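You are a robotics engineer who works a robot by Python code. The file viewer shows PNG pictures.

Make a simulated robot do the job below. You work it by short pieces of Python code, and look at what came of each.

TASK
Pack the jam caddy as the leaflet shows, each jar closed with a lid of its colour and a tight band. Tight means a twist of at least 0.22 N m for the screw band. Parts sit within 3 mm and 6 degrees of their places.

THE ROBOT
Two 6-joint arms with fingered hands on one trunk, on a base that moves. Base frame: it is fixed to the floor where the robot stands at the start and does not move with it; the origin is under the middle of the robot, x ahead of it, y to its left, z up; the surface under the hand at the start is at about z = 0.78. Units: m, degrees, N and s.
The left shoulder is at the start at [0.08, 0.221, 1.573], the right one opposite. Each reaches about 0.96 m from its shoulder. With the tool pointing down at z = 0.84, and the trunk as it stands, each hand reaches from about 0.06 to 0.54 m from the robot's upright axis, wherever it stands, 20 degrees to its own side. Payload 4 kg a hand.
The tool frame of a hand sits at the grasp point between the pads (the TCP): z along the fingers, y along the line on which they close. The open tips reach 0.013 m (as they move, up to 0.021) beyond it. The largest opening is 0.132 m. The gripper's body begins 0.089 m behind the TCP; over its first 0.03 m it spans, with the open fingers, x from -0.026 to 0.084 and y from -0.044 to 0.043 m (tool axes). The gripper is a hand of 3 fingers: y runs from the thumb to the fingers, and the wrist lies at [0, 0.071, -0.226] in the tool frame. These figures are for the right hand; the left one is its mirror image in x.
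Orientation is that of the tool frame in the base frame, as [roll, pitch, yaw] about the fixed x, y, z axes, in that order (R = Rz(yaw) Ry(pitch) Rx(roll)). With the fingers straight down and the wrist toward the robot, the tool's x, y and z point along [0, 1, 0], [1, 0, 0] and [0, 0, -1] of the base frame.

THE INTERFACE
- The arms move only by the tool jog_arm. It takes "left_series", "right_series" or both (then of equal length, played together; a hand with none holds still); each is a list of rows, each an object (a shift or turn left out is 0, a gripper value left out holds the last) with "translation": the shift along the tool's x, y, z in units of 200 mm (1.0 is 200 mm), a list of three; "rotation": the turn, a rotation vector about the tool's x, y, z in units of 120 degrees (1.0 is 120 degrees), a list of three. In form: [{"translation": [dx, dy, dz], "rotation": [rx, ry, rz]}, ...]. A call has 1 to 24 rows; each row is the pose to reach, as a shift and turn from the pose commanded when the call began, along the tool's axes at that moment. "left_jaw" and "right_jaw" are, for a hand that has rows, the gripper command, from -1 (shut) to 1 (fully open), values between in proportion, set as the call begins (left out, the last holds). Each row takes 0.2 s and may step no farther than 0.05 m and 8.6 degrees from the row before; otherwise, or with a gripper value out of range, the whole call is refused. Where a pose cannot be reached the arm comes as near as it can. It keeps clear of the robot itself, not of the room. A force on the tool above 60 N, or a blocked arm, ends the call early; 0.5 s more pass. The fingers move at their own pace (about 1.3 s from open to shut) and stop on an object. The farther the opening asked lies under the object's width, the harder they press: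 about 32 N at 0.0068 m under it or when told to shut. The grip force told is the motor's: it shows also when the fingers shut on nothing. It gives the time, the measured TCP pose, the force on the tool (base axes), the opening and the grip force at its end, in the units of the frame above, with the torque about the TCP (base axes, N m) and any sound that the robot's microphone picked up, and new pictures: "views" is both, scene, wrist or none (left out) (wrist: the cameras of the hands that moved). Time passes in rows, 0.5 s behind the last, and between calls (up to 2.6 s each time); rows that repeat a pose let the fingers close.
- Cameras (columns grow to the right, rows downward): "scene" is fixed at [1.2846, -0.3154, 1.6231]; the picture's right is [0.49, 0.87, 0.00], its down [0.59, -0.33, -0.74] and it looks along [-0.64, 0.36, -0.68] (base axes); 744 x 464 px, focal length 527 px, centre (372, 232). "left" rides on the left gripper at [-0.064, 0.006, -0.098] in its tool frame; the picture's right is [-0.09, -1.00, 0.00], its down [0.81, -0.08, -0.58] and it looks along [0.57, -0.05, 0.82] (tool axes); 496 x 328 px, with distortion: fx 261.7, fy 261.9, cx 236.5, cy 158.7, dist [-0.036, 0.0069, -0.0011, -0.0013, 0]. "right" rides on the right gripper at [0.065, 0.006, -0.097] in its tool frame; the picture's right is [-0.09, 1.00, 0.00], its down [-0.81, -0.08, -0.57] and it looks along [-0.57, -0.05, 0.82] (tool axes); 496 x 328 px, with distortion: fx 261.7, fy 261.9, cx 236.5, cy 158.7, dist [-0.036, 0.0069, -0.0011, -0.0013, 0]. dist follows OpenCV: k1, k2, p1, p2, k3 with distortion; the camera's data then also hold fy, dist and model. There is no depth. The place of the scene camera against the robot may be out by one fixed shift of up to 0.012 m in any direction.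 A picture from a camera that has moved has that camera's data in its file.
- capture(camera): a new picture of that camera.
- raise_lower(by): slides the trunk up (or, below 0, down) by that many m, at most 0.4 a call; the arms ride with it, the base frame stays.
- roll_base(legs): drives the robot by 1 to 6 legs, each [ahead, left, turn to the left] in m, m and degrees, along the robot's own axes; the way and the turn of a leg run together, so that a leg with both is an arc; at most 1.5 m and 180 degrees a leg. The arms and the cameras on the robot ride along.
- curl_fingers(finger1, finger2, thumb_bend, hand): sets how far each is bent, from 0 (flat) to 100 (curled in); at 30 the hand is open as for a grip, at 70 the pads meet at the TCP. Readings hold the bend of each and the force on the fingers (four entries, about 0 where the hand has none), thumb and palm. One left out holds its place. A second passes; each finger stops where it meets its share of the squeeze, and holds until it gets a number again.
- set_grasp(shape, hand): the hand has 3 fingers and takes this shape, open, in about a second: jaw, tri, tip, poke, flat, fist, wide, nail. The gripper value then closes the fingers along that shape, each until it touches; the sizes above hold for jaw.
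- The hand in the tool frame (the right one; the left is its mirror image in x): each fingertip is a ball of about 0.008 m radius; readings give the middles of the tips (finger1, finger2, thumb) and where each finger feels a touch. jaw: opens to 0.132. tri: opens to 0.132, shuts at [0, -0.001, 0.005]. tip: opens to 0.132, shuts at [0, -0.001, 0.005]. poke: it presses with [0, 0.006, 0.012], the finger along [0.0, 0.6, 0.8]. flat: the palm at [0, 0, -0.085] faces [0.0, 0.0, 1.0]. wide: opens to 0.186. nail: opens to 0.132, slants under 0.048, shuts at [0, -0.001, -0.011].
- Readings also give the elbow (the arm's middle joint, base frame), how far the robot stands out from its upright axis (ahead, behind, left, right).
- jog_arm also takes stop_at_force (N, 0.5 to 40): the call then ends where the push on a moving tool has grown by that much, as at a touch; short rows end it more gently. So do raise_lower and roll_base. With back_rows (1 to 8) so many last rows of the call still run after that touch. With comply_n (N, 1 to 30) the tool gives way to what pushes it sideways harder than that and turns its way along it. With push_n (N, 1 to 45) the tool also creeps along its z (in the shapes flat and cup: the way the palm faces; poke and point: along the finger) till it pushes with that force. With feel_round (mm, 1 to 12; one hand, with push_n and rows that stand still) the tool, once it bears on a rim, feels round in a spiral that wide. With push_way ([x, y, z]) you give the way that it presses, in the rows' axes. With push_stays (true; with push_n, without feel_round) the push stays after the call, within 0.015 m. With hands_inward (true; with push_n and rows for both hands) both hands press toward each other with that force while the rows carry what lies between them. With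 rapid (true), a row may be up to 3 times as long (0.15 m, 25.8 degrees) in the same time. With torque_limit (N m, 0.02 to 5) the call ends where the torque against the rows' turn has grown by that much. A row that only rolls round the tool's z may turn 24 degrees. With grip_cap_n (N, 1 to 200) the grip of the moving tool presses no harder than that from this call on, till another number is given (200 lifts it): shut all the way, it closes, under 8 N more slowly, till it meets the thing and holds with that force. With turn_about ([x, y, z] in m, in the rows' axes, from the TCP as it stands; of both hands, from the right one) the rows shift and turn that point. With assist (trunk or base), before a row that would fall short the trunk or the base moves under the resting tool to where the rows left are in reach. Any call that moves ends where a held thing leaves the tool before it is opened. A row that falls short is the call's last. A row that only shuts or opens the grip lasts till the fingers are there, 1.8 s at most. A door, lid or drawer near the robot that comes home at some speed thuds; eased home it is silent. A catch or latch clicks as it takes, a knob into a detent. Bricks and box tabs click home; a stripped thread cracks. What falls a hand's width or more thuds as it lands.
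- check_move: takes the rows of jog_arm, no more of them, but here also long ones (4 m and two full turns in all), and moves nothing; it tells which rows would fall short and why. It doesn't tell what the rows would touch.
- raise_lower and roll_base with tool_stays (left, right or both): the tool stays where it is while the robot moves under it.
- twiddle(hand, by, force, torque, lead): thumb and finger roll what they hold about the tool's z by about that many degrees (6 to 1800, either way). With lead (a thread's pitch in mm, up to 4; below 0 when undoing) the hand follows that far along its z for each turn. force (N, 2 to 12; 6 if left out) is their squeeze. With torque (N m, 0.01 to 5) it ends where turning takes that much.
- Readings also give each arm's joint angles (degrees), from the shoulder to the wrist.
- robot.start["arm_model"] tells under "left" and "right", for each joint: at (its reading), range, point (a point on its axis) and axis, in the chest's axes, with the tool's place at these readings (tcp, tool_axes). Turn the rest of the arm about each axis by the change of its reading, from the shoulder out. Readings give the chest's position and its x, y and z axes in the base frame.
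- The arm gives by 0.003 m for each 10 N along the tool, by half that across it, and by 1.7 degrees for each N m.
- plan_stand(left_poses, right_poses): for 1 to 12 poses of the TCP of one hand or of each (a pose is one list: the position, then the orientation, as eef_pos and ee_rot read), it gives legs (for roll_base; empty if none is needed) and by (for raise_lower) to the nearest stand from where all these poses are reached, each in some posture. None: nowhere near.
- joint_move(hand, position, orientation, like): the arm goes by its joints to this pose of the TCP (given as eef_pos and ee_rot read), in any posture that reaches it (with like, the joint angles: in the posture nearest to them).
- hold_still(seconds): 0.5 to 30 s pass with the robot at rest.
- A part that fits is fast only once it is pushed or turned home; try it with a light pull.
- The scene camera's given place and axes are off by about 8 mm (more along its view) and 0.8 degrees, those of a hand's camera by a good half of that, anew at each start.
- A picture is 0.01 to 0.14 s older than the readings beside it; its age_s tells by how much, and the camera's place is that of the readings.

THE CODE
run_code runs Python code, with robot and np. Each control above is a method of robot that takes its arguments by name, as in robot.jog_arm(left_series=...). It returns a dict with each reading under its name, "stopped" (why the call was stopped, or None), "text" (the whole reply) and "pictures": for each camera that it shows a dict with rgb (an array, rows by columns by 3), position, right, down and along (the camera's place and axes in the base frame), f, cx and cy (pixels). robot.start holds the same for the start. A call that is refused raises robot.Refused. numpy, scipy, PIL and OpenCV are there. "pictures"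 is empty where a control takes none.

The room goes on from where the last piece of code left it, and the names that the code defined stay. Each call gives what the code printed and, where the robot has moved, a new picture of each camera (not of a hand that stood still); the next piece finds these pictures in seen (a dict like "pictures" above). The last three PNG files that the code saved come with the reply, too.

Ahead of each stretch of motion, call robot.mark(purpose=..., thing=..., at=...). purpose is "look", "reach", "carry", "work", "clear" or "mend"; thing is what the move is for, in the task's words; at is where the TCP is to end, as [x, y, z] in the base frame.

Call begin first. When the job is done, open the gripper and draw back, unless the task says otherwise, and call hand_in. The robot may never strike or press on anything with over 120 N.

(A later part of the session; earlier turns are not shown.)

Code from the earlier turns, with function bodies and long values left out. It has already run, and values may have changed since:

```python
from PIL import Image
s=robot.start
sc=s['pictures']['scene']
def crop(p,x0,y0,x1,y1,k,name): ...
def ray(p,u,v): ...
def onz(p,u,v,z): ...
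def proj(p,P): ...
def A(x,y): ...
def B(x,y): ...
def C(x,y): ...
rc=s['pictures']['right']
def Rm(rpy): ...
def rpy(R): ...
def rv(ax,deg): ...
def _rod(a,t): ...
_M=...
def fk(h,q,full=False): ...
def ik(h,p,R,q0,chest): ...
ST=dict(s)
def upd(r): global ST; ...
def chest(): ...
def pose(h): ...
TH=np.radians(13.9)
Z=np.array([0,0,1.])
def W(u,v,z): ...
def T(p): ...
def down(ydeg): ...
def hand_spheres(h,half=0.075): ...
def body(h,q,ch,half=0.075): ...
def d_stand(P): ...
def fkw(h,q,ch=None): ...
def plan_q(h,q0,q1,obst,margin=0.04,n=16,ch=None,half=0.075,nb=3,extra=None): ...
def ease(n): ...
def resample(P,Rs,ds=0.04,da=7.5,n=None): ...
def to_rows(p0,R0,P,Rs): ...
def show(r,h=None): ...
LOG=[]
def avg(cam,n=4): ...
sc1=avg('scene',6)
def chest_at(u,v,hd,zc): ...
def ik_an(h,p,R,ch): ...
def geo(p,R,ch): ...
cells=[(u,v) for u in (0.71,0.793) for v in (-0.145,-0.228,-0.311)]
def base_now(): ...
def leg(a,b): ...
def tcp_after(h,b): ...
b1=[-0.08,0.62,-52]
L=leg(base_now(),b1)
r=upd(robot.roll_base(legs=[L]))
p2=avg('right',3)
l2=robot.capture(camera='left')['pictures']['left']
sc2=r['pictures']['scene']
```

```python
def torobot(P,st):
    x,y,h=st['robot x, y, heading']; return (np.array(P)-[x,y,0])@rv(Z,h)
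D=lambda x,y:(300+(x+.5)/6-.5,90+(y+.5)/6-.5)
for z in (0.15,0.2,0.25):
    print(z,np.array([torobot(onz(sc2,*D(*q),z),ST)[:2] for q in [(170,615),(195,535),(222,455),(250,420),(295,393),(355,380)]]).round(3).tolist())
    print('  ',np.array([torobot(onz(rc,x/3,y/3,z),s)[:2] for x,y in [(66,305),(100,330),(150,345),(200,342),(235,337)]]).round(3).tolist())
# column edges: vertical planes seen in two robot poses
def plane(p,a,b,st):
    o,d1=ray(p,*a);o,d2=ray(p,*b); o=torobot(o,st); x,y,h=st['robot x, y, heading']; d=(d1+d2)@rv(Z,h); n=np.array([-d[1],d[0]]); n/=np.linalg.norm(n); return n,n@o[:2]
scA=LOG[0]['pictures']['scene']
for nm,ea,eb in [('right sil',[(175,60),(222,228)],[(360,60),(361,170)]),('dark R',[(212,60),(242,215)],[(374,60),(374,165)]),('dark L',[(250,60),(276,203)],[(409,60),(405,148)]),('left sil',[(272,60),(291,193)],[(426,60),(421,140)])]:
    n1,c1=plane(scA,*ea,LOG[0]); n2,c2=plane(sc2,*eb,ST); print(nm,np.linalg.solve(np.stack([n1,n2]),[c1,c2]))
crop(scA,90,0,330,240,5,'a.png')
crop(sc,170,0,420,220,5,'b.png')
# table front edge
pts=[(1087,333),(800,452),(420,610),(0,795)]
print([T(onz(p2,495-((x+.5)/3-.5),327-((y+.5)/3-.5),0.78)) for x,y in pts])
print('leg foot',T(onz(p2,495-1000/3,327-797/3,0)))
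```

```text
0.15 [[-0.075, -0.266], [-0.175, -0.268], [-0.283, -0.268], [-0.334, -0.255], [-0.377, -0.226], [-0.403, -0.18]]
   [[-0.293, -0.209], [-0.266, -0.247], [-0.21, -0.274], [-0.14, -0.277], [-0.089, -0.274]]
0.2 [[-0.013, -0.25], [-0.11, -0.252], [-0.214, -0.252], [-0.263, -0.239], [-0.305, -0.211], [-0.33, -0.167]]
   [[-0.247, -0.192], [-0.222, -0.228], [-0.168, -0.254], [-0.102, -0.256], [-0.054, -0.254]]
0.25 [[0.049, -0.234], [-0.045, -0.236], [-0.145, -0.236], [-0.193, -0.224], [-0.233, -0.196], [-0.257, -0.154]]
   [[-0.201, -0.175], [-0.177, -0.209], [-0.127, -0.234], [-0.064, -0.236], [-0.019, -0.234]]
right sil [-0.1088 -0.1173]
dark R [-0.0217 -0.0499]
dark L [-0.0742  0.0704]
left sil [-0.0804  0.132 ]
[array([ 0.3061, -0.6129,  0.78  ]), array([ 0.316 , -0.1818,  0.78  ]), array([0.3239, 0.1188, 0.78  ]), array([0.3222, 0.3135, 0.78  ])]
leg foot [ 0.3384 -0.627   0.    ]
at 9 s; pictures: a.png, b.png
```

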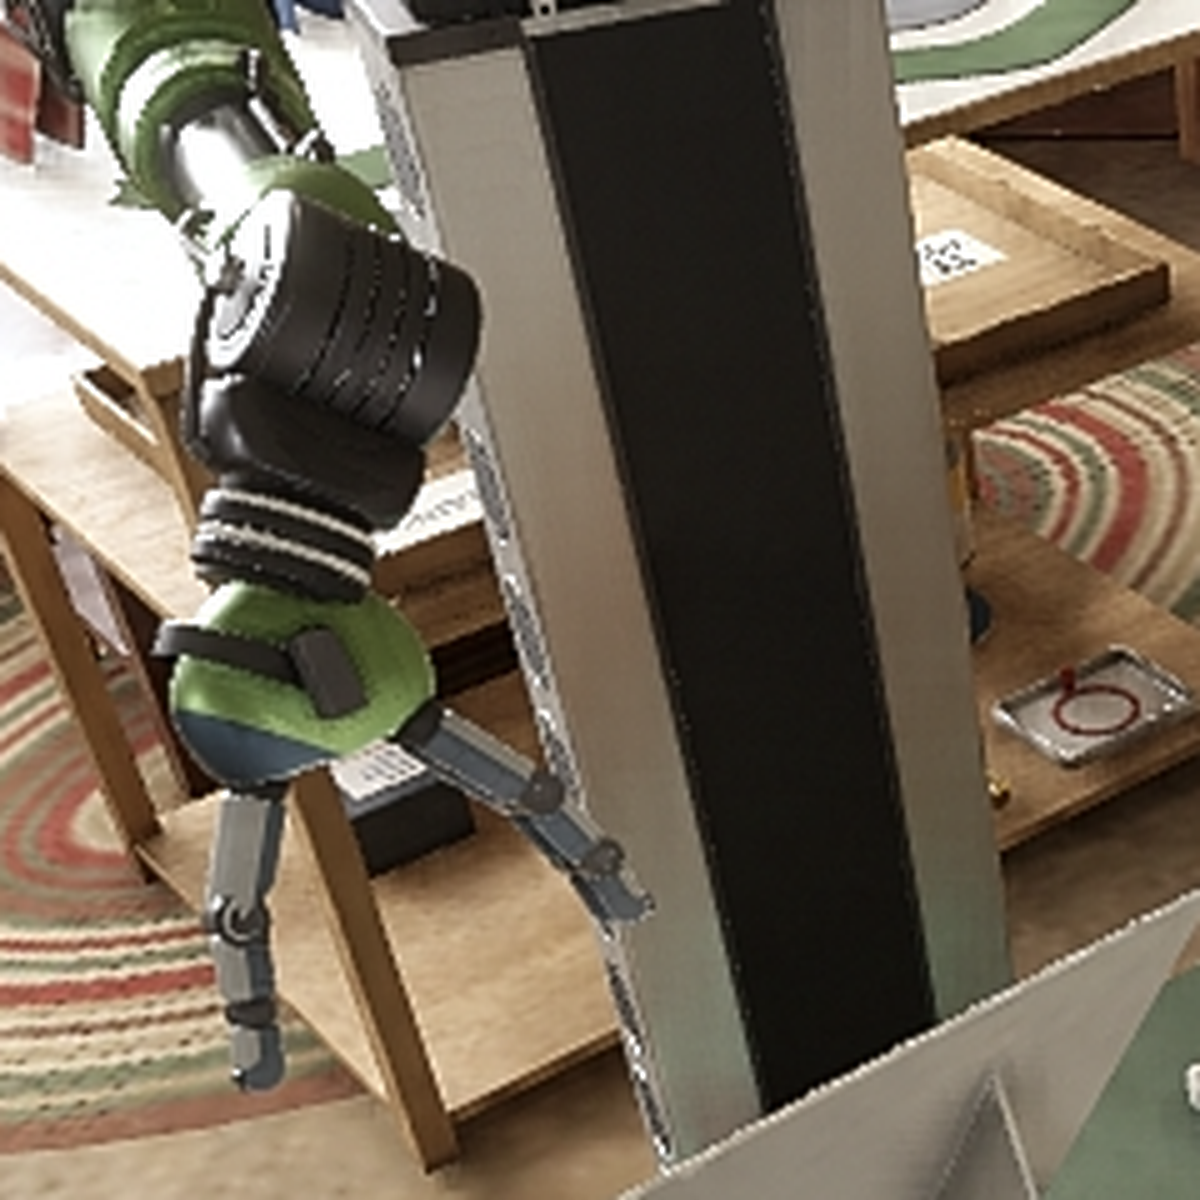

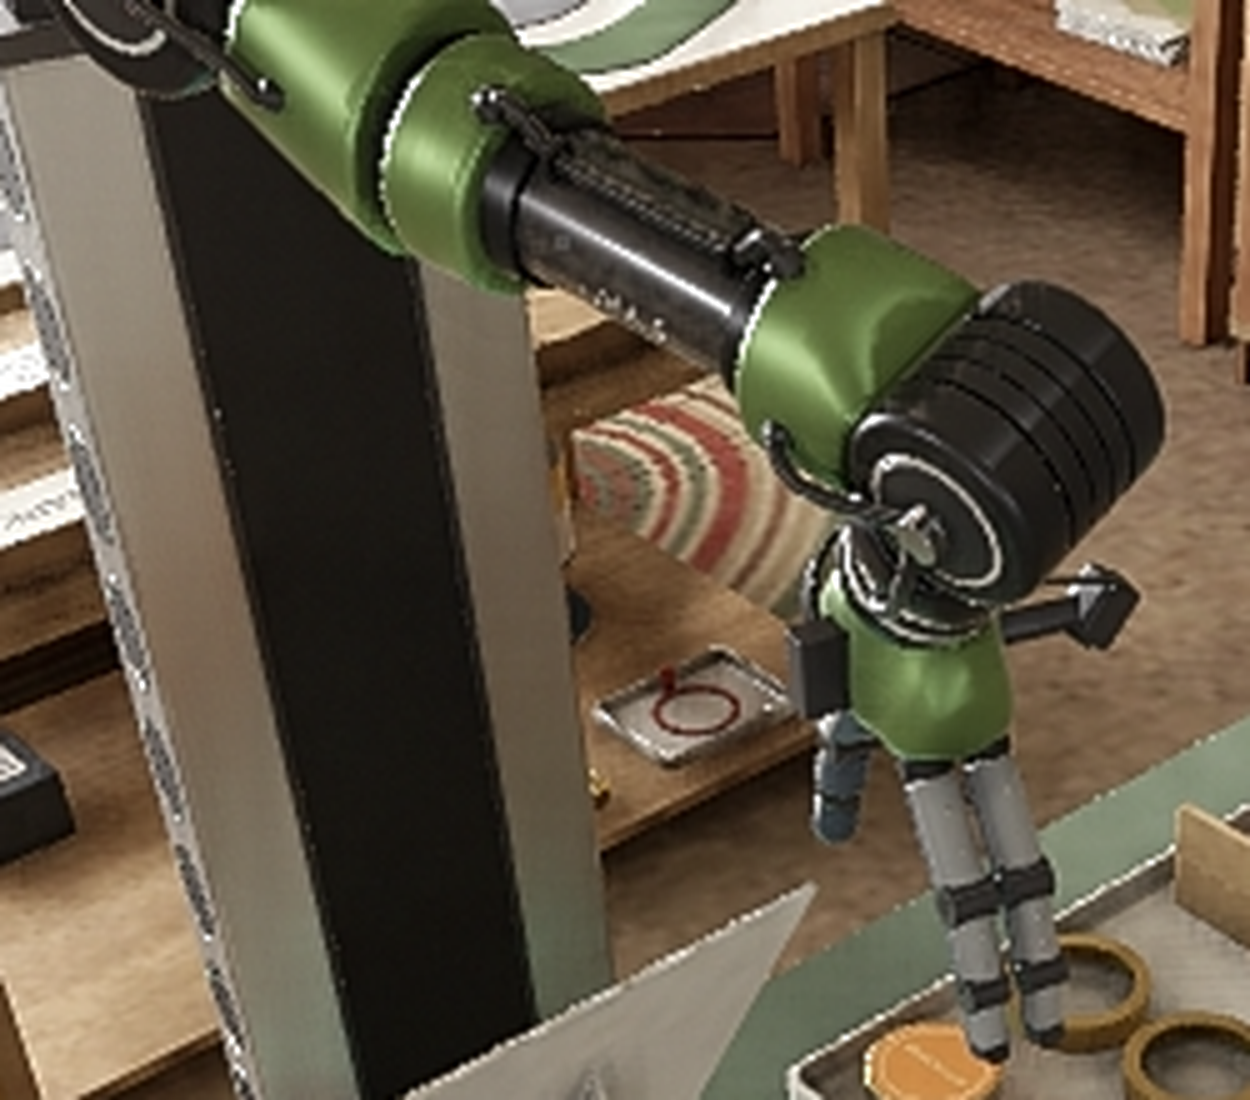

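```python
_Z={}
for h in ('left','right'):
    p,R,pts,axs=fk(h,np.zeros(7),True); _Z[h]=dict(p=p,R=R,pts=pts,axs=axs,wt=(pts[5]-p)@R)
    print(h,pts.round(4).tolist(),axs.round(3).tolist())
def ikc(h,p,R,ch,sg=-1):
    z=_Z[h]; cp,cR=ch; Rl=cR.T@R; w=cR.T@(np.array(p)+R@z['wt']-cp)-z['pts'][1]
    e=z['pts'][3]-z['pts'][1]; f=z['pts'][5]-z['pts'][3]; l1=np.linalg.norm(e); l2=np.linalg.norm(f)
    d=np.linalg.norm(w); dd=min(d,l1+l2-1e-5)
    az=np.arctan2(w[1],w[0]); j1=az*np.sign(z['axs'][0][2])
    ph=np.arctan2(np.hypot(w[0],w[1]),-w[2]); a1=np.arccos((l1*l1+dd*dd-l2*l2)/(2*l1*dd)); a2=np.arccos((l2*l2+dd*dd-l1*l1)/(2*l2*dd))
    j2=ph-a1-np.arctan2(e[0],-e[2]); j4=ph+a2-np.arctan2(f[0],-f[2])-j2
    R3=_rod(z['axs'][0],j1)@_rod(z['axs'][1],j2+j4)
    M=R3.T@Rl@z['R'].T
    a5=z['axs'][4]; a6=z['axs'][5]; a6=a6-a5*(a5@a6); a6/=np.linalg.norm(a6); Bm=np.stack([np.cross(a6,a5),a6,a5],1); M=Bm.T@M@Bm
    j6=sg*np.arccos(np.clip(M[2,2],-1,1)); j5=np.arctan2(sg*M[1,2],sg*M[0,2]); j7=np.arctan2(sg*M[2,1],-sg*M[2,0])*np.sign(z['axs'][6]@a5)
    return np.degrees([j1,j2,0,j4,j5,j6,j7]),d
for h in ('left','right'): print(ikc(h,*pose(h),chest()),ST[h+'_joint angles'])
def hand_spheres(h,half=0.075):
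    sx=1 if h=='right' else -1
    S=[]
    for f in np.linspace(0,1,5):
        z=0.005-0.095*f; yy=half*(1-f**2)+0.04*f**2; r=0.009+0.005*f
        S+= [(0.012,yy,z,r),(-0.012,yy,z,r),(0,-yy,z,r)]
    S+=[(0,0.012,-0.115,0.035),(0,-0.012,-0.115,0.035),(0,0.015,-0.16,0.04),(0.067*sx,0.006,-0.1,0.02),(0.045*sx,0.006,-0.12,0.015),(0,0.04,-0.19,0.05),(0,0.071,-0.226,0.062)]
    return np.array(S)
_HS={}
def body(h,q,ch,half=0.075):
    p,R,pts,axs=fk(h,q,True); cp,cR=ch
    if (h,half) not in _HS: _HS[h,half]=hand_spheres(h,half)
    S=_HS[h,half]; c=[S[:,:3]@R.T+p]; r=[S[:,3]]
    a=pts[4]-pts[5]; a/=np.linalg.norm(a); L=np.array([0.04,0.07,0.1,0.13,0.16,0.19,0.22,0.25,0.28,0.31])
    c.append(pts[5]+L[:,None]*a); r.append([0.043,0.043,0.043,0.036,0.036,0.036,0.043,0.048,0.05,0.055])
    f=np.array([1,0.8,0.6,0.4,0.2]); c.append(pts[1]+f[:,None]*(pts[3]-pts[1])); r.append([0.065]*5)
    return np.concatenate(c)@cR.T+cp,np.concatenate(r)
def d_stand(P):
    t=T(P); a=np.array([0.42,0.78]); b=np.array([0.57,1.043]); x=t[:,[0,2]]
    f=np.clip((x-a)@(b-a)/((b-a)@(b-a)),0,1); d2=np.linalg.norm(x-(a+f[:,None]*(b-a)),axis=1)
    dv=np.maximum(0,np.maximum(t[:,1]+0.137,-0.57-t[:,1])); return np.hypot(d2,dv)
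def d_col(P,ch):
    l=(P-ch[0])@ch[1]; return np.hypot(np.maximum(0,np.maximum(l[:,0]+0.075,-0.2-l[:,0])),np.maximum(0,np.abs(l[:,1]+0.004)-0.122))
def evalp(h,p,R,ch,half=0.05):
    q,d=ikc(h,p,R,ch); rg=_M[h]['rng']
    jm=np.minimum(q-rg[:,0],rg[:,1]-q)[[0,1,3,4,5,6]].min()
    if d>0.714 or jm<2 or abs(q[5])<10: return q,-1,-1
    c,r=body(h,q,ch,half); return q,(d_stand(c)-r).min(),(d_col(c,ch)-r).min()
def ubase(hd,gap=0.02):
    a=np.radians(abs(hd)); return 0.335-gap-(0.18*abs(np.cos(a))+0.135*np.sin(a)+0.11)
def okrange(h,u,v,z,ch,step=10,cl=0.02):
    ys=np.arange(0,360,step); ok=[]
    for y in ys:
        q,a,b=evalp(h,W(u,v,z),down(y),ch); ok.append(a>cl and b>0.02)
    return ys,np.array(ok)
def strr(ok): return ''.join('#' if o else '.' for o in ok)
import time; t0=time.time()
for hd,vb in [(-55,-0.05),(-55,-0.15),(-55,-0.25),(-70,-0.1),(-70,-0.2)]:
    print('base',round(ubase(hd),3),vb,hd)
    for zc in (1.58,1.52,1.46,1.40):
        ch=chest_at(ubase(hd),vb,hd,zc)
        print(zc,*[strr(okrange('left',u,v,0.89,ch,15)[1]) for u,v in cells])
print(time.time()-t0)
```

```text
left [[0.0755, 0.2173, 0.1044], [0.0759, 0.2175, 0.0008], [0.0761, 0.2178, -0.1117], [0.1148, 0.2183, -0.374], [0.0771, 0.2185, -0.4835], [0.0777, 0.219, -0.7162], [0.0778, 0.2192, -0.7862]] [[-0.003, -0.002, 1.0], [0.0, -1.0, -0.002], [0.0, 0.0, 0.0], [0.0, -1.0, -0.002], [-0.003, -0.002, 1.0], [0.0, -1.0, -0.002], [-0.003, -0.002, 1.0]]
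right [[0.0755, -0.2243, 0.1035], [0.0758, -0.2241, -0.0001], [0.0761, -0.2239, -0.1126], [0.1148, -0.2234, -0.375], [0.0771, -0.2231, -0.4845], [0.0777, -0.2227, -0.7171], [0.0779, -0.2225, -0.7871]] [[0.003, 0.002, -1.0], [-0.0, -1.0, -0.002], [0.0, 0.0, 0.0], [-0.0, -1.0, -0.002], [0.003, 0.002, -1.0], [-0.0, -1.0, -0.002], [0.003, 0.002, -1.0]]
(array([  58.6918,   34.0676,    0.    ,   58.8914,  -36.4813, -112.0408,  -67.0735]), np.float64(0.6619036421255721)) [58.8, 33.0, 0.0, 61.3, -36.6, -112.9, -67.8]
(array([ -1.9896, -23.9377,   0.    , 115.5327, -38.5573, -63.8069, -83.3413]), np.float64(0.4475636042190794)) [-1.1, -24.4, 0.0, 116.1, -38.0, -63.2, -84.3]
base -0.009 -0.05 -55
1.58 ....#######.#######..... .....#####.#####........ .......###.###.......... .........##.##.......... ........................ ........................
1.52 ###########.############ ..########.########..... ....######.#####........ ......#####.#####....... .......########......... .........#.#............
1.46 ...########.#...###..... ..######......#####..... ..########.#######...... ....#######.#######..... .....############....... ......####.####.........
1.4 ....#######............. ........................ ..#.............##...... ...########........#.... ...####.........###..... .....##......###........
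base -0.009 -0.15 -55
1.58 ...##################... ....#######.#######..... .....############....... ........########........ .........##.###......... ........................
1.52 ...#########.#########.. .##########.##########.. ..########.#########.... ......######.######..... ......#####.#####....... .......#########........
1.46 ....#######......###.... ....###.........###..... ..######.......####..... ...#########.########... ....#######.#######..... .....######.######......
1.4 .....####............... ........................ ........................ ....####................ ...#...............#.... ...##............##.....
base -0.009 -0.25 -55
1.58 ....########.#########.. ...#########.########... ....#######.########.... .........###.####....... ........####.###........ ........###.###.........
1.52 ...#########.#########.. ...#########.#########.. .##########.##########.. ......######.######..... ......######.######..... ......#####.######......
1.46 .....####.........###... .....##..........###.... ....###..........##..... ....########.#########.. ...#########.########... ....#######.########....
1.4 ........................ ........................ ........................ ........................ ........................ ........................
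base 0.017 -0.1 -70
1.58 ############.########### .##########.##########.. ...#######.########..... ......######.#####...... .......####.#####....... .......########.........
1.52 ....########.########... ...########.########.... .#########.##########... ....########.########... ....#######.#######..... .....######.#####.......
1.46 .....######............. .................#...... ...##...........###..... ....#######.......###... ..#####.......#######... ...#####.##.########....
1.4 ......##................ ........................ ........................ ........................ ........................ ........................
base 0.017 -0.2 -70
1.58 ######################## ############.########### ###########.############ .......############..... ......######.#####...... ......#####.#####.......
1.52 ....##################.. ....########.########... ...########.########.... ....########.########... ....########.########... ....#######.########....
1.46 .......#................ ........................ ........................ ....###............###.. ....##............###... ...###........#######...
1.4 ........................ ........................ ........................ ........................ ........................ ........................
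3.4086945056915283
at 9 s; pictures: none, as the robot has not moved
```

```python
us=[0.455+0.086*i for i in range(6)]
tasks={'Lpick':((0.563,0.20,0.825),[90,270]),'Lplace':((0.75,-0.228,0.83),[0,180]),'Spick':((0.835,0.175,0.825),[90,270]),'S2pick':((0.835,0.215,0.825),[90,270]),'Splace1':((0.785,-0.187,0.83),[90,270]),'Splace2':((0.785,-0.27,0.83),[90,270])}
for i in (0,3,4,5): tasks['jar%d'%i]=((us[i],0.315,0.875),[60,90,120,135,225,240,270,300])
for i in (0,1,4,5): tasks['lid%d'%i]=((us[i],0.01,0.80),[45,135,225,315])
for i in (0,5): tasks['band%d'%i]=((us[i],0.10,0.795),[60,90,120,135,225,240,270,300])
def feas(p,ys,b,h='left'):
    out={}
    for y in ys:
        zs=[zc for zc in np.arange(1.585,1.1,-0.025) if min(evalp(h,W(*p),down(y),chest_at(*b,zc),0.04)[1:])>0.02]
        if zs: out[y]='%.2f-%.2f'%(min(zs),max(zs))
    return out
for hd,vb in [(-55,-0.1),(-55,-0.17),(-65,-0.15),(-50,-0.03)]:
    b=(ubase(hd),vb,hd); print('base',b)
    for k,(p,ys) in tasks.items(): print('  ',k,feas(p,ys,b))
```

```text
base (np.float64(-0.008829284522202219), -0.1, -55)
   Lpick {90: '1.49-1.58', 270: '1.19-1.58'}
   Lplace {180: '1.56-1.56'}
   Spick {90: '1.21-1.26', 270: '1.11-1.36'}
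   S2pick {90: '1.19-1.19', 270: '1.11-1.36'}
   Splace1 {90: '1.44-1.49', 270: '1.44-1.44'}
   Splace2 {90: '1.46-1.46'}
   jar0 {300: '1.26-1.58'}
   jar3 {90: '1.39-1.39', 120: '1.29-1.44', 135: '1.21-1.49', 225: '1.34-1.56', 240: '1.11-1.56', 270: '1.11-1.51', 300: '1.21-1.46'}
   jar4 {120: '1.14-1.29', 135: '1.11-1.34', 225: '1.11-1.46', 240: '1.11-1.44', 270: '1.11-1.39', 300: '1.11-1.31'}
   jar5 {225: '1.11-1.29', 240: '1.11-1.26'}
   lid0 {45: '1.54-1.58', 135: '1.24-1.58', 225: '1.56-1.58', 315: '1.49-1.58'}
   lid1 {45: '1.51-1.58', 135: '1.19-1.58', 225: '1.14-1.58', 315: '1.49-1.58'}
   lid4 {135: '1.11-1.49', 225: '1.11-1.49', 315: '1.34-1.36'}
   lid5 {135: '1.11-1.36', 225: '1.11-1.39'}
   band0 {60: '1.54-1.58', 90: '1.46-1.58', 120: '1.34-1.58', 135: '1.26-1.58', 225: '1.24-1.58', 240: '1.24-1.58', 270: '1.21-1.58', 300: '1.34-1.58'}
   band5 {90: '1.11-1.16', 120: '1.11-1.29', 135: '1.11-1.31', 225: '1.11-1.36', 240: '1.11-1.34', 270: '1.11-1.26', 300: '1.11-1.14'}
base (np.float64(-0.008829284522202219), -0.17, -55)
   Lpick {90: '1.46-1.54', 270: '1.14-1.58'}
   Lplace {180: '1.58-1.58'}
   Spick {270: '1.11-1.34'}
   S2pick {270: '1.11-1.29'}
   Splace1 {90: '1.46-1.49', 270: '1.46-1.46'}
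   Splace2 {90: '1.46-1.46'}
   jar0 {}
   jar3 {120: '1.24-1.34', 135: '1.16-1.39', 240: '1.11-1.49', 270: '1.11-1.46', 300: '1.11-1.41'}
   jar4 {135: '1.11-1.14', 225: '1.29-1.39', 240: '1.11-1.39', 270: '1.11-1.31'}
   jar5 {}
   lid0 {45: '1.54-1.58', 135: '1.26-1.58', 225: '1.26-1.58', 315: '1.41-1.58'}
   lid1 {45: '1.54-1.58', 135: '1.21-1.58', 225: '1.14-1.58', 315: '1.44-1.58'}
   lid4 {135: '1.11-1.46', 225: '1.34-1.49'}
   lid5 {135: '1.11-1.34', 225: '1.36-1.36'}
   band0 {60: '1.54-1.58', 240: '1.19-1.58', 270: '1.16-1.58', 300: '1.26-1.58'}
   band5 {120: '1.11-1.21', 135: '1.11-1.26', 225: '1.11-1.34', 240: '1.11-1.31', 270: '1.11-1.24'}
base (np.float64(0.006577161636726392), -0.15, -65)
   Lpick {270: '1.14-1.58'}
   Lplace {0: '1.46-1.46'}
   Spick {270: '1.11-1.36'}
   S2pick {270: '1.11-1.34'}
   Splace1 {90: '1.49-1.51', 270: '1.49-1.49'}
   Splace2 {90: '1.49-1.51', 270: '1.46-1.46'}
   jar0 {}
   jar3 {270: '1.11-1.46', 300: '1.11-1.41'}
   jar4 {240: '1.11-1.39', 270: '1.11-1.34', 300: '1.11-1.19'}
   jar5 {225: '1.11-1.14'}
   lid0 {45: '1.56-1.58', 225: '1.26-1.58', 315: '1.39-1.58'}
   lid1 {45: '1.54-1.58', 135: '1.24-1.58', 225: '1.16-1.58', 315: '1.41-1.58'}
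   lid4 {135: '1.11-1.49', 225: '1.41-1.51', 315: '1.39-1.39'}
   lid5 {135: '1.14-1.36', 225: '1.41-1.41'}
   band0 {270: '1.16-1.58', 300: '1.24-1.58'}
   band5 {120: '1.11-1.24', 135: '1.11-1.29', 225: '1.16-1.36', 240: '1.16-1.34', 270: '1.26-1.29', 300: '1.16-1.16'}
base (np.float64(-0.014117769564639115), -0.03, -50)
   Lpick {90: '1.46-1.58', 270: '1.24-1.58'}
   Lplace {}
   Spick {90: '1.21-1.31', 270: '1.11-1.39'}
   S2pick {90: '1.21-1.29', 270: '1.11-1.36'}
   Splace1 {90: '1.11-1.44'}
   Splace2 {}
   jar0 {90: '1.56-1.58', 240: '1.26-1.58', 270: '1.24-1.58', 300: '1.31-1.58'}
   jar3 {90: '1.41-1.46', 120: '1.29-1.51', 135: '1.21-1.54', 225: '1.11-1.58', 240: '1.11-1.58', 270: '1.16-1.56', 300: '1.31-1.51'}
   jar4 {90: '1.29-1.31', 120: '1.16-1.39', 135: '1.11-1.44', 225: '1.11-1.51', 240: '1.11-1.49', 270: '1.11-1.44', 300: '1.21-1.36'}
   jar5 {135: '1.11-1.21', 225: '1.11-1.36', 240: '1.11-1.34', 270: '1.11-1.21'}
   lid0 {45: '1.49-1.58', 135: '1.56-1.58', 225: '1.24-1.58', 315: '1.54-1.58'}
   lid1 {45: '1.49-1.58', 135: '1.16-1.58', 225: '1.19-1.58', 315: '1.51-1.58'}
   lid4 {45: '1.34-1.34', 135: '1.11-1.49', 225: '1.11-1.46'}
   lid5 {135: '1.11-1.36', 225: '1.11-1.34'}
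   band0 {60: '1.49-1.58', 90: '1.39-1.58', 120: '1.26-1.58', 135: '1.21-1.58', 225: '1.56-1.58', 240: '1.24-1.58', 270: '1.29-1.58', 300: '1.41-1.58'}
   band5 {90: '1.11-1.21', 120: '1.11-1.31', 135: '1.11-1.34', 225: '1.11-1.36', 240: '1.11-1.34', 270: '1.11-1.24'}
at 9 s; pictures: none, as the robot has not moved
```

```python
def best(p,y,b,h='left'):
    o=[(min(evalp(h,W(*p),down(y),chest_at(*b,zc),0.03)[1],0.08),round(zc,3)) for zc in np.arange(1.585,1.15,-0.0125)]
    m=max(o); return '%.3f@%.2f'%m
for hd in (-55,-62,-70,-76):
  for vb in (-0.1,-0.15,-0.2,-0.25):
    b=(ubase(hd,0.025),vb,hd)
    print(np.round(b,3),'Lp',best((0.563,0.20,0.825),270,b),'L',best((0.75,-0.228,0.83),180,b),best((0.75,-0.228,0.83),0,b),'Sp',best((0.835,0.215,0.825),270,b),'S',best((0.785,-0.187,0.83),270,b),best((0.785,-0.27,0.83),270,b))
def pz(p,y): return list(map(float,np.r_[W(*p),rpy(down(y))]))
for ps in ([pz((0.563,0.20,0.825),270),pz((0.785,-0.27,0.83),270),pz((0.835,0.215,0.825),270)],[pz((0.793,-0.311,0.88),225),pz((0.885,0.315,0.875),250),pz((0.455,0.315,0.875),290)]):
    r=robot.plan_stand(left_poses=ps); print(r['text'])
```

```text
[ -0.014  -0.1   -55.   ] Lp 0.080@1.58 L 0.024@1.56 -1.000@1.58 Sp 0.080@1.35 S 0.028@1.42 0.006@1.36
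[ -0.014  -0.15  -55.   ] Lp 0.080@1.58 L 0.024@1.57 -1.000@1.58 Sp 0.080@1.31 S 0.036@1.45 0.017@1.40
[ -0.014  -0.2   -55.   ] Lp 0.080@1.58 L 0.027@1.58 -1.000@1.58 Sp 0.080@1.26 S 0.036@1.46 0.036@1.44
[ -0.014  -0.25  -55.   ] Lp 0.080@1.57 L 0.024@1.58 -1.000@1.58 Sp 0.057@1.16 S 0.041@1.47 0.030@1.45
[ -0.004  -0.1   -62.   ] Lp 0.080@1.58 L 0.030@1.58 -1.000@1.58 Sp 0.080@1.36 S 0.042@1.46 0.025@1.41
[ -0.004  -0.15  -62.   ] Lp 0.080@1.58 L 0.023@1.58 -1.000@1.58 Sp 0.080@1.32 S 0.039@1.47 0.043@1.45
[ -0.004  -0.2   -62.   ] Lp 0.080@1.58 L 0.020@1.58 0.039@1.45 Sp 0.075@1.26 S 0.043@1.49 0.035@1.46
[ -0.004  -0.25  -62.   ] Lp -1.000@1.58 L -1.000@1.58 -1.000@1.58 Sp 0.043@1.16 S 0.052@1.50 0.050@1.49
[  0.012  -0.1   -70.   ] Lp -1.000@1.58 L 0.020@1.58 0.048@1.46 Sp 0.080@1.37 S 0.058@1.50 0.047@1.46
[  0.012  -0.15  -70.   ] Lp -1.000@1.58 L 0.017@1.58 0.053@1.47 Sp 0.080@1.32 S 0.059@1.51 0.054@1.49
[  0.012  -0.2   -70.   ] Lp -1.000@1.58 L -1.000@1.58 0.046@1.47 Sp 0.060@1.26 S 0.068@1.52 0.051@1.50
[  0.012  -0.25  -70.   ] Lp -1.000@1.58 L -1.000@1.58 0.046@1.47 Sp -1.000@1.58 S 0.064@1.52 0.056@1.51
[  0.025  -0.1   -76.   ] Lp -1.000@1.58 L 0.016@1.58 0.061@1.49 Sp 0.080@1.37 S 0.052@1.51 0.051@1.49
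[  0.025  -0.15  -76.   ] Lp -1.000@1.58 L 0.014@1.58 0.050@1.49 Sp -1.000@1.58 S 0.058@1.52 0.064@1.51
[  0.025  -0.2   -76.   ] Lp -1.000@1.58 L -1.000@1.58 0.067@1.50 Sp -1.000@1.58 S 0.069@1.53 0.065@1.52
[  0.025  -0.25  -76.   ] Lp -1.000@1.58 L 0.014@1.58 0.050@1.49 Sp -1.000@1.58 S 0.068@1.53 0.073@1.53
legs: None
by: None
legs: None
by: None
at 9 s; pictures: scene
```

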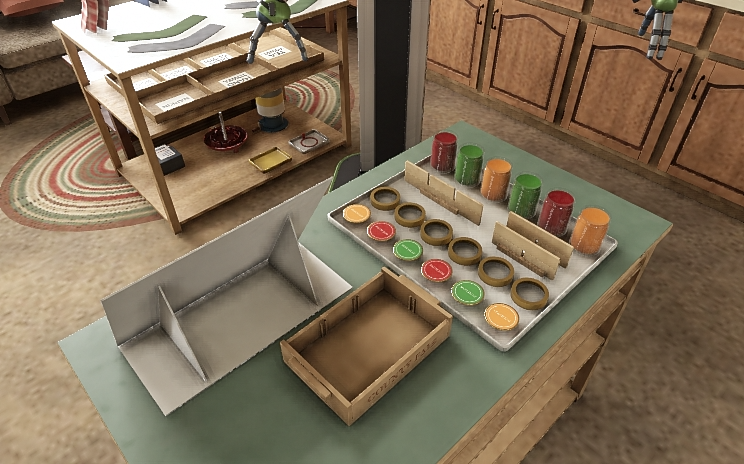

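```python
def after_legs(b,legs):
    b=np.array(b,float)
    for a,l,t in legs:
        th=np.radians(t); k=1 if abs(th)<1e-6 else np.sin(th/2)/(th/2); an=np.radians(b[2])+th/2
        b+=[k*(np.cos(an)*a-np.sin(an)*l),k*(np.sin(an)*a+np.cos(an)*l),t]
    return b
for ps in ([pz((0.563,0.20,0.825),270)],[pz((0.75,0.0,0.83),225)],[pz((0.85,0.2,0.83),225)],[pz((0.793,-0.2,0.88),225)],[pz((0.70,-0.2,0.88),225)]):
    r=robot.plan_stand(left_poses=ps); print(r['text'].replace('\n',' '), after_legs(base_now(),r['legs']) if r['legs'] else None)
b2=[-0.01,-0.15,-62]; b0=base_now(); L=leg(b0,b2); print(L)
for f in np.linspace(0,1,9):
    b=after_legs(b0,[np.array(L)*f]); ch=chest_at(*b,1.572); o=[]
    for h in ('left','right'):
        c,r=body(h,np.array(ST[h+'_joint angles']),ch); o+=[(d_stand(c)-r).min().round(3),T(fkw(h,np.array(ST[h+'_joint angles']),ch)[0])]
    print(b,round(ubase(b[2],0)-b[0],3),*o)
```

```text
legs: [[0.375, -0.15, 0.0]] by: -0.1 [  0.0398   0.2395 -51.5   ]
legs: [[0.375, -0.15, 0.0]] by: -0.4 [  0.0398   0.2395 -51.5   ]
legs: [[0.375, -0.15, 0.0]] by: -0.4 [  0.0398   0.2395 -51.5   ]
legs: [[0.6, -0.375, 0.0]] by: -0.4 [  0.0038  -0.0766 -51.5   ]
legs: [[0.525, -0.3, 0.0]] by: -0.3 [  0.0158   0.0287 -51.5   ]
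[0.686553456837251, -0.37077789797669913, -10.5]
[ -0.0763   0.6264 -51.5   ] 0.084 0.851 [0.6824 0.8272 1.0428] 0.532 [-0.0164  0.1355  0.985 ]
[ -0.0602   0.5302 -52.8125] 0.069 0.744 [0.7029 0.7136 1.0428] 0.474 [-0.0116  0.0381  0.985 ]
[ -0.0464   0.4336 -54.125 ] 0.056 0.639 [0.7207 0.5995 1.0428] 0.434 [-0.009  -0.0594  0.985 ]
[ -0.0347   0.3368 -55.4375] 0.046 0.536 [0.7359 0.485  1.0428] 0.415 [-0.0087 -0.157   0.985 ]
[ -0.0253   0.2397 -56.75  ] 0.039 0.435 [0.7485 0.3703 1.0428] 0.415 [-0.0106 -0.2545  0.985 ]
[ -0.0182   0.1424 -58.0625] 0.033 0.339 [0.7585 0.2552 1.0428] 0.417 [-0.0147 -0.352   0.985 ]
[ -0.0132   0.045  -59.375 ] 0.03 0.253 [0.7658 0.14   1.0428] 0.422 [-0.0211 -0.4494  0.985 ]
[ -0.0105  -0.0525 -60.6875] 0.03 0.185 [0.7705 0.0246 1.0428] 0.429 [-0.0297 -0.5466  0.985 ]
[ -0.01  -0.15 -62.  ] 0.031 0.157 [ 0.7726 -0.0908  1.0428] 0.439 [-0.0405 -0.6435  0.985 ]
at 9 s; pictures: scene
```

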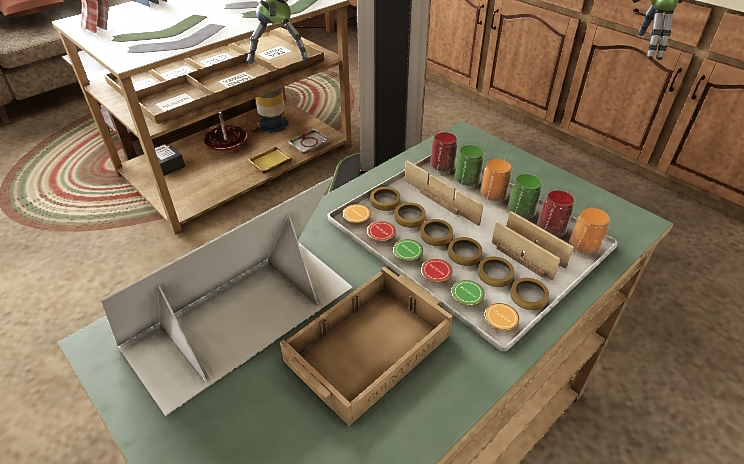

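```python
for ps in ([pz((0.9,0.2,0.83),225)],[pz((0.885,0.315,0.875),240)],[pz((0.885,0.0,0.80),225)],[pz((0.885,0.1,0.795),240)],[pz((0.793,-0.311,0.88),225)],[pz((0.785,-0.27,0.83),270)],[pz((0.835,0.215,0.825),270)]):
    r=robot.plan_stand(left_poses=ps); print(r['text'].replace('\n',' '), after_legs(base_now(),r['legs']) if r['legs'] else None)
```

```text
legs: [[0.375, -0.15, 0.0], [0.0, 0.0, -15.0]] by: -0.5 [  0.0398   0.2395 -66.5   ]
legs: [[0.375, -0.15, 0.0], [0.0, 0.0, -15.0]] by: -0.4 [  0.0398   0.2395 -66.5   ]
legs: [[0.525, -0.3, 0.0], [0.0, 0.0, -15.0]] by: -0.5 [  0.0158   0.0287 -66.5   ]
legs: [[0.45, -0.225, 0.0], [0.0, 0.0, -15.0]] by: -0.5 [  0.0278   0.1341 -66.5   ]
legs: [[0.75, -0.45, 0.0]] by: -0.3 [  0.0384  -0.2407 -51.5   ]
legs: [[0.825, -0.525, 0.0]] by: -0.3 [  0.0264  -0.3461 -51.5   ]
legs: [[0.45, -0.225, 0.0], [0.0, 0.0, -15.0]] by: -0.4 [  0.0278   0.1341 -66.5   ]
at 9 s; pictures: scene
```

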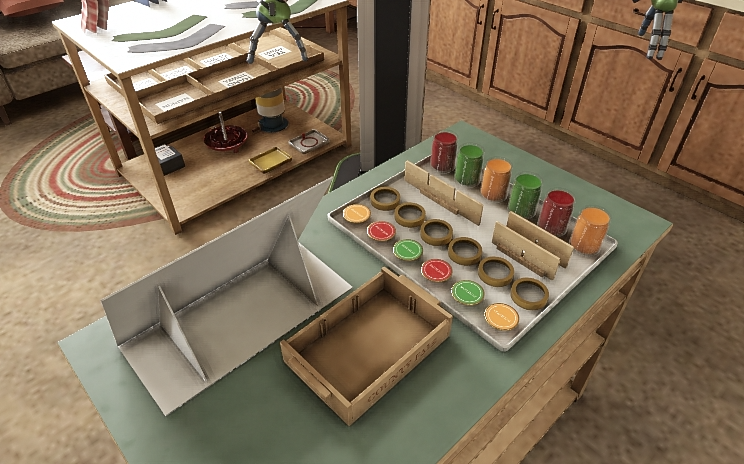

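```python
for hd in (-50,-56,-62):
  for vb in (-0.06,-0.1,-0.14,-0.18):
    b=(0.03,vb,hd)
    print(np.round(b,3),'Lp',best((0.563,0.20,0.825),270,b),'L',best((0.75,-0.228,0.83),180,b),best((0.75,-0.228,0.83),0,b),'Sp',best((0.835,0.215,0.825),270,b),'S',best((0.785,-0.187,0.83),270,b),best((0.785,-0.27,0.83),270,b))
    print('      j0',feas((us[0],0.315,0.875),[270,300,315],b),'j5',feas((us[5],0.315,0.875),[230,240],b),'l0',feas((us[0],0.01,0.8),[225],b),'l5',feas((us[5],0.01,0.8),[225],b),'b0',feas((us[0],0.1,0.795),[270],b))
    for zc in (1.58,1.52,1.47): print('      ',zc,*[strr(okrange('left',u,v,0.885,chest_at(*b,zc),15)[1][10:22]) for u,v in cells])
```

```text
[  0.03  -0.06 -50.  ] Lp 0.080@1.58 L 0.032@1.57 0.033@1.41 Sp 0.080@1.44 S 0.030@1.44 0.004@1.36
      j0 {270: '1.21-1.58', 300: '1.29-1.58', 315: '1.34-1.58'} j5 {230: '1.11-1.41', 240: '1.11-1.41'} l0 {} l5 {225: '1.11-1.44'} b0 {270: '1.24-1.58'}
       1.58 #.########.. .######..... ####........ #.####...... ###......... ............
       1.52 #.#########. .##########. .######..... #.######.... .#####...... .##.........
       1.47 #......##... ......###... ...######... #.########.. .#######.... .####.......
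[  0.03  -0.1  -50.  ] Lp 0.080@1.58 L 0.030@1.58 0.042@1.44 Sp 0.080@1.42 S 0.039@1.46 0.014@1.40
      j0 {270: '1.19-1.58', 300: '1.26-1.58', 315: '1.31-1.58'} j5 {230: '1.11-1.39', 240: '1.11-1.36'} l0 {} l5 {225: '1.11-1.44'} b0 {270: '1.24-1.58'}
       1.58 #.########## #########... .#####...... #.#####..... #####....... ............
       1.52 #.#########. .##########. .########... #.#######... #.#####..... .####.......
       1.47 #......##... ......###... ....######.. #.########## #.#######... .######.....
[  0.03  -0.14 -50.  ] Lp 0.080@1.58 L 0.023@1.58 0.039@1.45 Sp 0.080@1.40 S 0.051@1.49 0.033@1.44
      j0 {300: '1.24-1.58', 315: '1.29-1.58'} j5 {230: '1.11-1.34', 240: '1.11-1.31'} l0 {225: '1.58-1.58'} l5 {225: '1.14-1.44'} b0 {270: '1.21-1.58'}
       1.58 #.########## #.########.. .######..... #######..... #.####...... ###.........
       1.52 #.#########. #.#########. .##########. #.########.. #.######.... .#####......
       1.47 #........... .......##... .....####... #.#.######## #.########.. .#######....
[  0.03  -0.18 -50.  ] Lp 0.080@1.58 L 0.019@1.58 0.041@1.46 Sp 0.080@1.37 S 0.052@1.50 0.041@1.46
      j0 {} j5 {230: '1.11-1.29', 240: '1.11-1.26'} l0 {225: '1.29-1.58'} l5 {225: '1.41-1.41'} b0 {270: '1.19-1.58'}
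       1.58 ##.######### #.########## .########... ##.#####.... #.####...... #####.......
       1.52 ##.########. #.#########. .########### ##.########. #.#######... #######.....
       1.47 #........... .......##... ......###... ##...####### ...######### #.#######...
[  0.03  -0.06 -56.  ] Lp 0.080@1.58 L 0.031@1.58 0.042@1.44 Sp 0.080@1.44 S 0.040@1.46 0.018@1.40
      j0 {300: '1.26-1.58', 315: '1.34-1.58'} j5 {230: '1.11-1.41', 240: '1.11-1.39'} l0 {} l5 {225: '1.11-1.44'} b0 {270: '1.24-1.58'}
       1.58 #.########## .########... .#####...... #.#####..... #####....... ............
       1.52 #.########.. .##########. .#######.... #.#######... #######..... .####.......
       1.47 #......##... ......###... ....######.. #.########## #########... .#####......
[  0.03  -0.1  -56.  ] Lp 0.080@1.58 L 0.024@1.58 0.037@1.45 Sp 0.080@1.42 S 0.051@1.49 0.035@1.44
      j0 {} j5 {230: '1.11-1.36', 240: '1.11-1.36'} l0 {} l5 {225: '1.11-1.44'} b0 {270: '1.24-1.58'}
       1.58 #.########## ##########.. .######..... #.#####..... #.####...... .##.........
       1.52 #.########.. ###########. .#########.. #.########.. #.######.... .#####......
       1.47 #........... .......##... .....####... #.#.#######. #.########.. .#######....
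[  0.03  -0.14 -56.  ] Lp 0.080@1.58 L 0.019@1.58 0.056@1.47 Sp 0.080@1.40 S 0.050@1.50 0.042@1.46
      j0 {} j5 {230: '1.11-1.31', 240: '1.11-1.31'} l0 {225: '1.29-1.58'} l5 {225: '1.36-1.44'} b0 {270: '1.21-1.58'}
       1.58 ############ #.########## .#######.... ########.... #.#####..... ####........
       1.52 ###########. #.########.. .########### ##.########. #.#######... #######.....
       1.47 #........... .......##... ......###... ##...######. ...######### #########...
[  0.03  -0.18 -56.  ] Lp 0.080@1.58 L 0.016@1.58 0.062@1.49 Sp 0.080@1.37 S 0.053@1.51 0.053@1.49
      j0 {} j5 {230: '1.11-1.24', 240: '1.11-1.24'} l0 {225: '1.29-1.58'} l5 {225: '1.44-1.44'} b0 {270: '1.19-1.58'}
       1.58 ##.######### #.########## ##########.. ##.#####.... #.#####..... #.####......
       1.52 ##.########. #.########.. ###########. ##.########. #.########.. #.######....
       1.47 ............ ............ .......##... #.......###. ....#######. #.########..
[  0.03  -0.06 -62.  ] Lp 0.080@1.58 L 0.025@1.58 0.038@1.45 Sp 0.080@1.44 S 0.054@1.49 0.025@1.42
      j0 {} j5 {230: '1.11-1.39', 240: '1.11-1.39'} l0 {} l5 {225: '1.11-1.44'} b0 {270: '1.24-1.58'}
       1.58 #.########## ##########.. .######..... #.#####..... #####....... .##.........
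       1.52 #.########.. .#########.. .#########.. #.########.. #.######.... .#####......
       1.47 #........... ......###... .....####... #.#########. #.########.. .######.....
[  0.03  -0.1  -62.  ] Lp 0.080@1.58 L 0.020@1.58 0.056@1.47 Sp 0.080@1.42 S 0.051@1.50 0.047@1.46
      j0 {} j5 {230: '1.11-1.36', 240: '1.11-1.34'} l0 {225: '1.29-1.58'} l5 {225: '1.16-1.44'} b0 {270: '1.24-1.58'}
       1.58 #.########## #.########## .#######.... ########.... #.####...... ####........
       1.52 #.#########. #.########.. .########### ###########. #.#######... .######.....
       1.47 #........... .......##... ......###... #......####. ...######### .########...
[  0.03  -0.14 -62.  ] Lp 0.080@1.58 L 0.016@1.58 0.060@1.49 Sp 0.080@1.39 S 0.053@1.51 0.056@1.49
      j0 {} j5 {230: '1.11-1.29', 240: '1.11-1.29'} l0 {225: '1.29-1.58'} l5 {225: '1.41-1.44'} b0 {270: '1.21-1.58'}
       1.58 ##.######### #.########## ##########.. ##.#####.... #.#####..... #####.......
       1.52 ##.########. #.########.. .##########. ##.######### #.########.. #.######....
       1.47 ............ ............ ......###... #.......###. ....#######. #.########..
[  0.03  -0.18 -62.  ] Lp -1.000@1.58 L 0.014@1.58 0.049@1.49 Sp 0.080@1.36 S 0.059@1.52 0.053@1.50
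      j0 {} j5 {230: '1.11-1.19', 240: '1.11-1.16'} l0 {225: '1.46-1.58'} l5 {225: '1.44-1.44'} b0 {}
       1.58 ##.######### #.########## #.#########. ##.######... ########.... #.####......
       1.52 ##.########. #.#########. #.########.. ##.######### ###########. #.#######...
       1.47 ............ ............ .......##... ........###. .......####. ...#########
at 9 s; pictures: none, as the robot has not moved
```

```python
b2=[0.028,-0.14,-50]; L=leg(base_now(),b2); print(L)
robot.mark(purpose="reach",thing="long divider (stand where tray and caddy are both in reach)",at=tcp_after('left',b2))
r=upd(robot.roll_base(legs=[L])); show(r); print(base_now(),r['stands out']); print(r['text'][-300:]); LOG.append(r)
VIEWS=[]
def view(n=3,k=3,name='a.png'):
    ps=[robot.capture(camera='left') for i in range(n)]; p=dict(ps[-1]['pictures']['left'])
    p['rgb']=np.clip(np.mean([q['pictures']['left']['rgb'] for q in ps],0)+.5,0,255).astype(np.uint8)
    upd(ps[-1]); p['tp'],p['tR']=pose('left'); p['tips']=np.array(ST['left_fingertips']); VIEWS.append(p)
    if name: crop(p,0,0,496,328,k,name)
    print('view',len(VIEWS)-1); return p
v0=view()
```

```text
[0.6594524656068504, -0.404152519072368, 1.5000000000000002]
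left T [0.78   0.0739 1.0397] z [-0.005  0.    -1.   ] yaw -50.1 F [-0.4, -0.8, 0.2] M [0.02, -0.02, 0.01] w 0.1319 g 0.0 q [58.8, 32.9, 0.0, 61.3, -36.6, -112.9, -67.8]
right T [ 0.0978 -0.6349  0.9841] z [ 0.357 -0.259 -0.897] yaw 53.7 F [0.1, -0.4, -0.4] M [-0.03, -0.01, 0.02] w 0.1321 g 0.0 q [-1.0, -24.3, 0.0, 116.0, -38.0, -63.2, -84.3]
t 13.5 stopped: None []
[  0.0297  -0.1449 -50.3   ] [0.451, 0.29, 0.769, 0.345]
ght_elbow: [-0.1, -0.2915, 1.2139]
trunk travel left (down, up): [-0.825, 0.015]
robot x, y, heading: [0.0636, -0.1335, -36.4]
stands out: [0.451, 0.29, 0.769, 0.345]
chest position: [0.0671, -0.1356, 1.5724]
chest axes: [[0.8064, -0.5914, -0.0019], [0.5914, 0.8064, -0.0009], [0.0021, -0.0004, 1.0]]
view 0
at 14 s; pictures: scene, right, left, a.png
```

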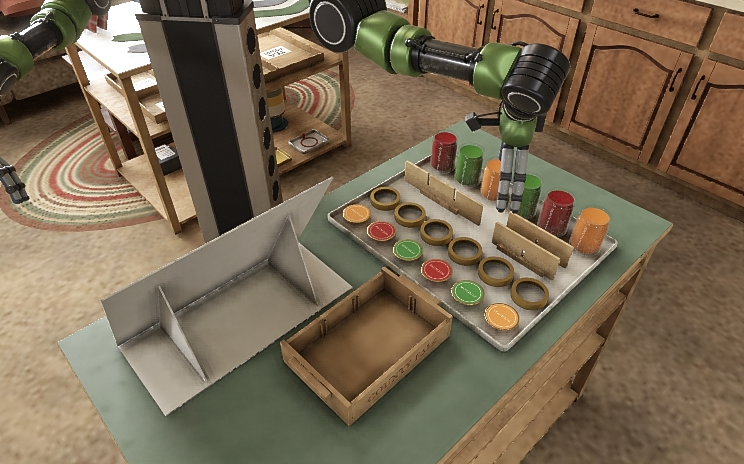

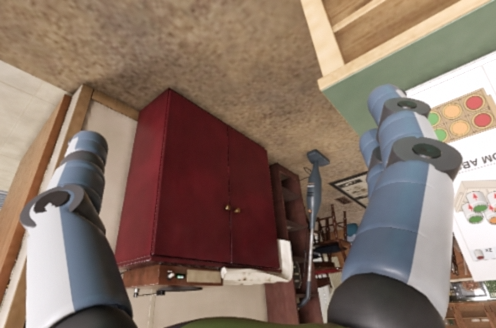

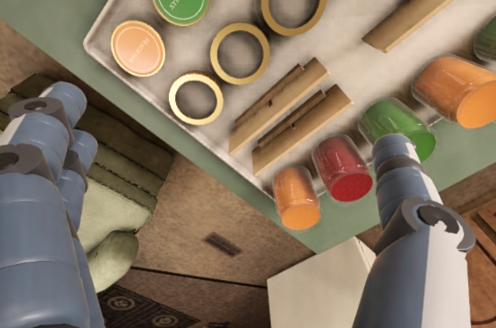

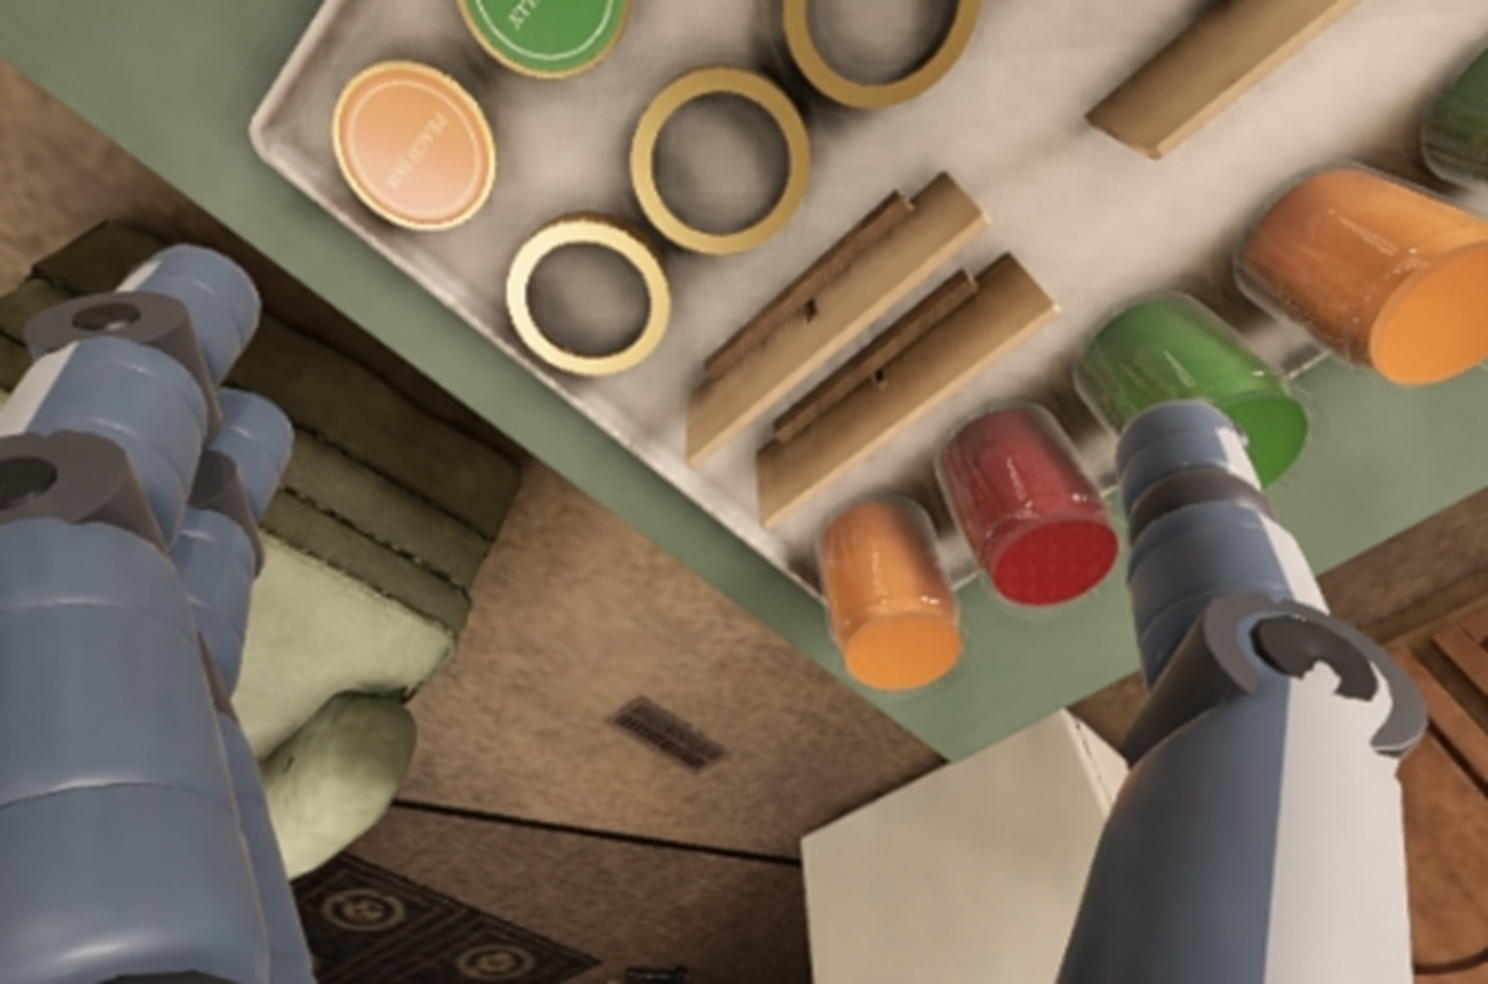

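```python
def tri(obs):
    Am=np.zeros((3,3)); b=np.zeros(3)
    for p,q in obs:
        o,d=ray(p,*q); M=np.eye(3)-np.outer(d,d); Am+=M; b+=M@o
    X=np.linalg.solve(Am,b); return X,[(proj(p,X)[0]-q).round(1).tolist() for p,q in obs]
def K3(x,y,k=3,x0=0,y0=0): return (x0+(x+.5)/k-.5,y0+(y+.5)/k-.5)
E=lambda x,y:K3(x,y,7,420,180)
pairs={'lid5':(E(571,955),K3(414,146)),'band5':(E(771,779),K3(589,298)),'band4':(E(533,626),K3(721,162)),'jam5':(E(1225,255),K3(902,652)),'jam4':(E(988,121),K3(1055,562)),
'S1 top near':(E(535,293),K3(989,216)),'S1 top far':(E(975,553),K3(693,464)),'S1 bot near':(E(503,437),K3(945,172)),'S2 top near':(E(632,220),K3(1059,308)),'S2 top far':(E(1070,470),K3(768,526)),'L top far':(E(438,180),K3(1158,157)),'L bot far':(E(413,320),K3(1087,120))}
for k,(a,b) in pairs.items():
    X,e=tri([(sc1,a),(v0,b)]); print(k,T(X),e)
crop(v0,70,0,400,240,4,'a.png')
crop(sc2,390,140,500,240,10,'b.png')
```

```text
lid5 [ 0.8695 -0.0001  0.8149] [[-3.5, 0.3], [0.4, 6.1]]
band5 [0.8703 0.0906 0.8153] [[-4.3, 1.1], [0.4, 6.7]]
band4 [0.7885 0.0881 0.8203] [[-3.4, 0.3], [-0.4, 6.3]]
jam5 [0.8729 0.3048 0.8821] [[-3.4, 3.8], [2.9, 6.9]]
jam4 [0.7893 0.3036 0.8858] [[-3.6, 3.8], [3.5, 7.9]]
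S1 top near [0.7282 0.1549 0.873 ] [[-3.4, 0.6], [-0.9, 7.3]]
S1 top far [0.8787 0.1649 0.8592] [[-4.3, 2.3], [1.2, 7.1]]
S1 bot near [0.7282 0.1548 0.8129] [[-3.0, 0.3], [-0.9, 5.8]]
S2 top near [0.7283 0.2033 0.8723] [[-3.7, 1.3], [-0.0, 7.7]]
S2 top far [0.8794 0.2152 0.858 ] [[-4.2, 2.9], [1.7, 7.1]]
L top far [0.6784 0.1721 0.8794] [[-2.5, 0.1], [-1.8, 5.9]]
L bot far [0.6778 0.1732 0.8196] [[-2.4, -0.0], [-1.6, 5.1]]
at 14 s; pictures: a.png, b.png
```

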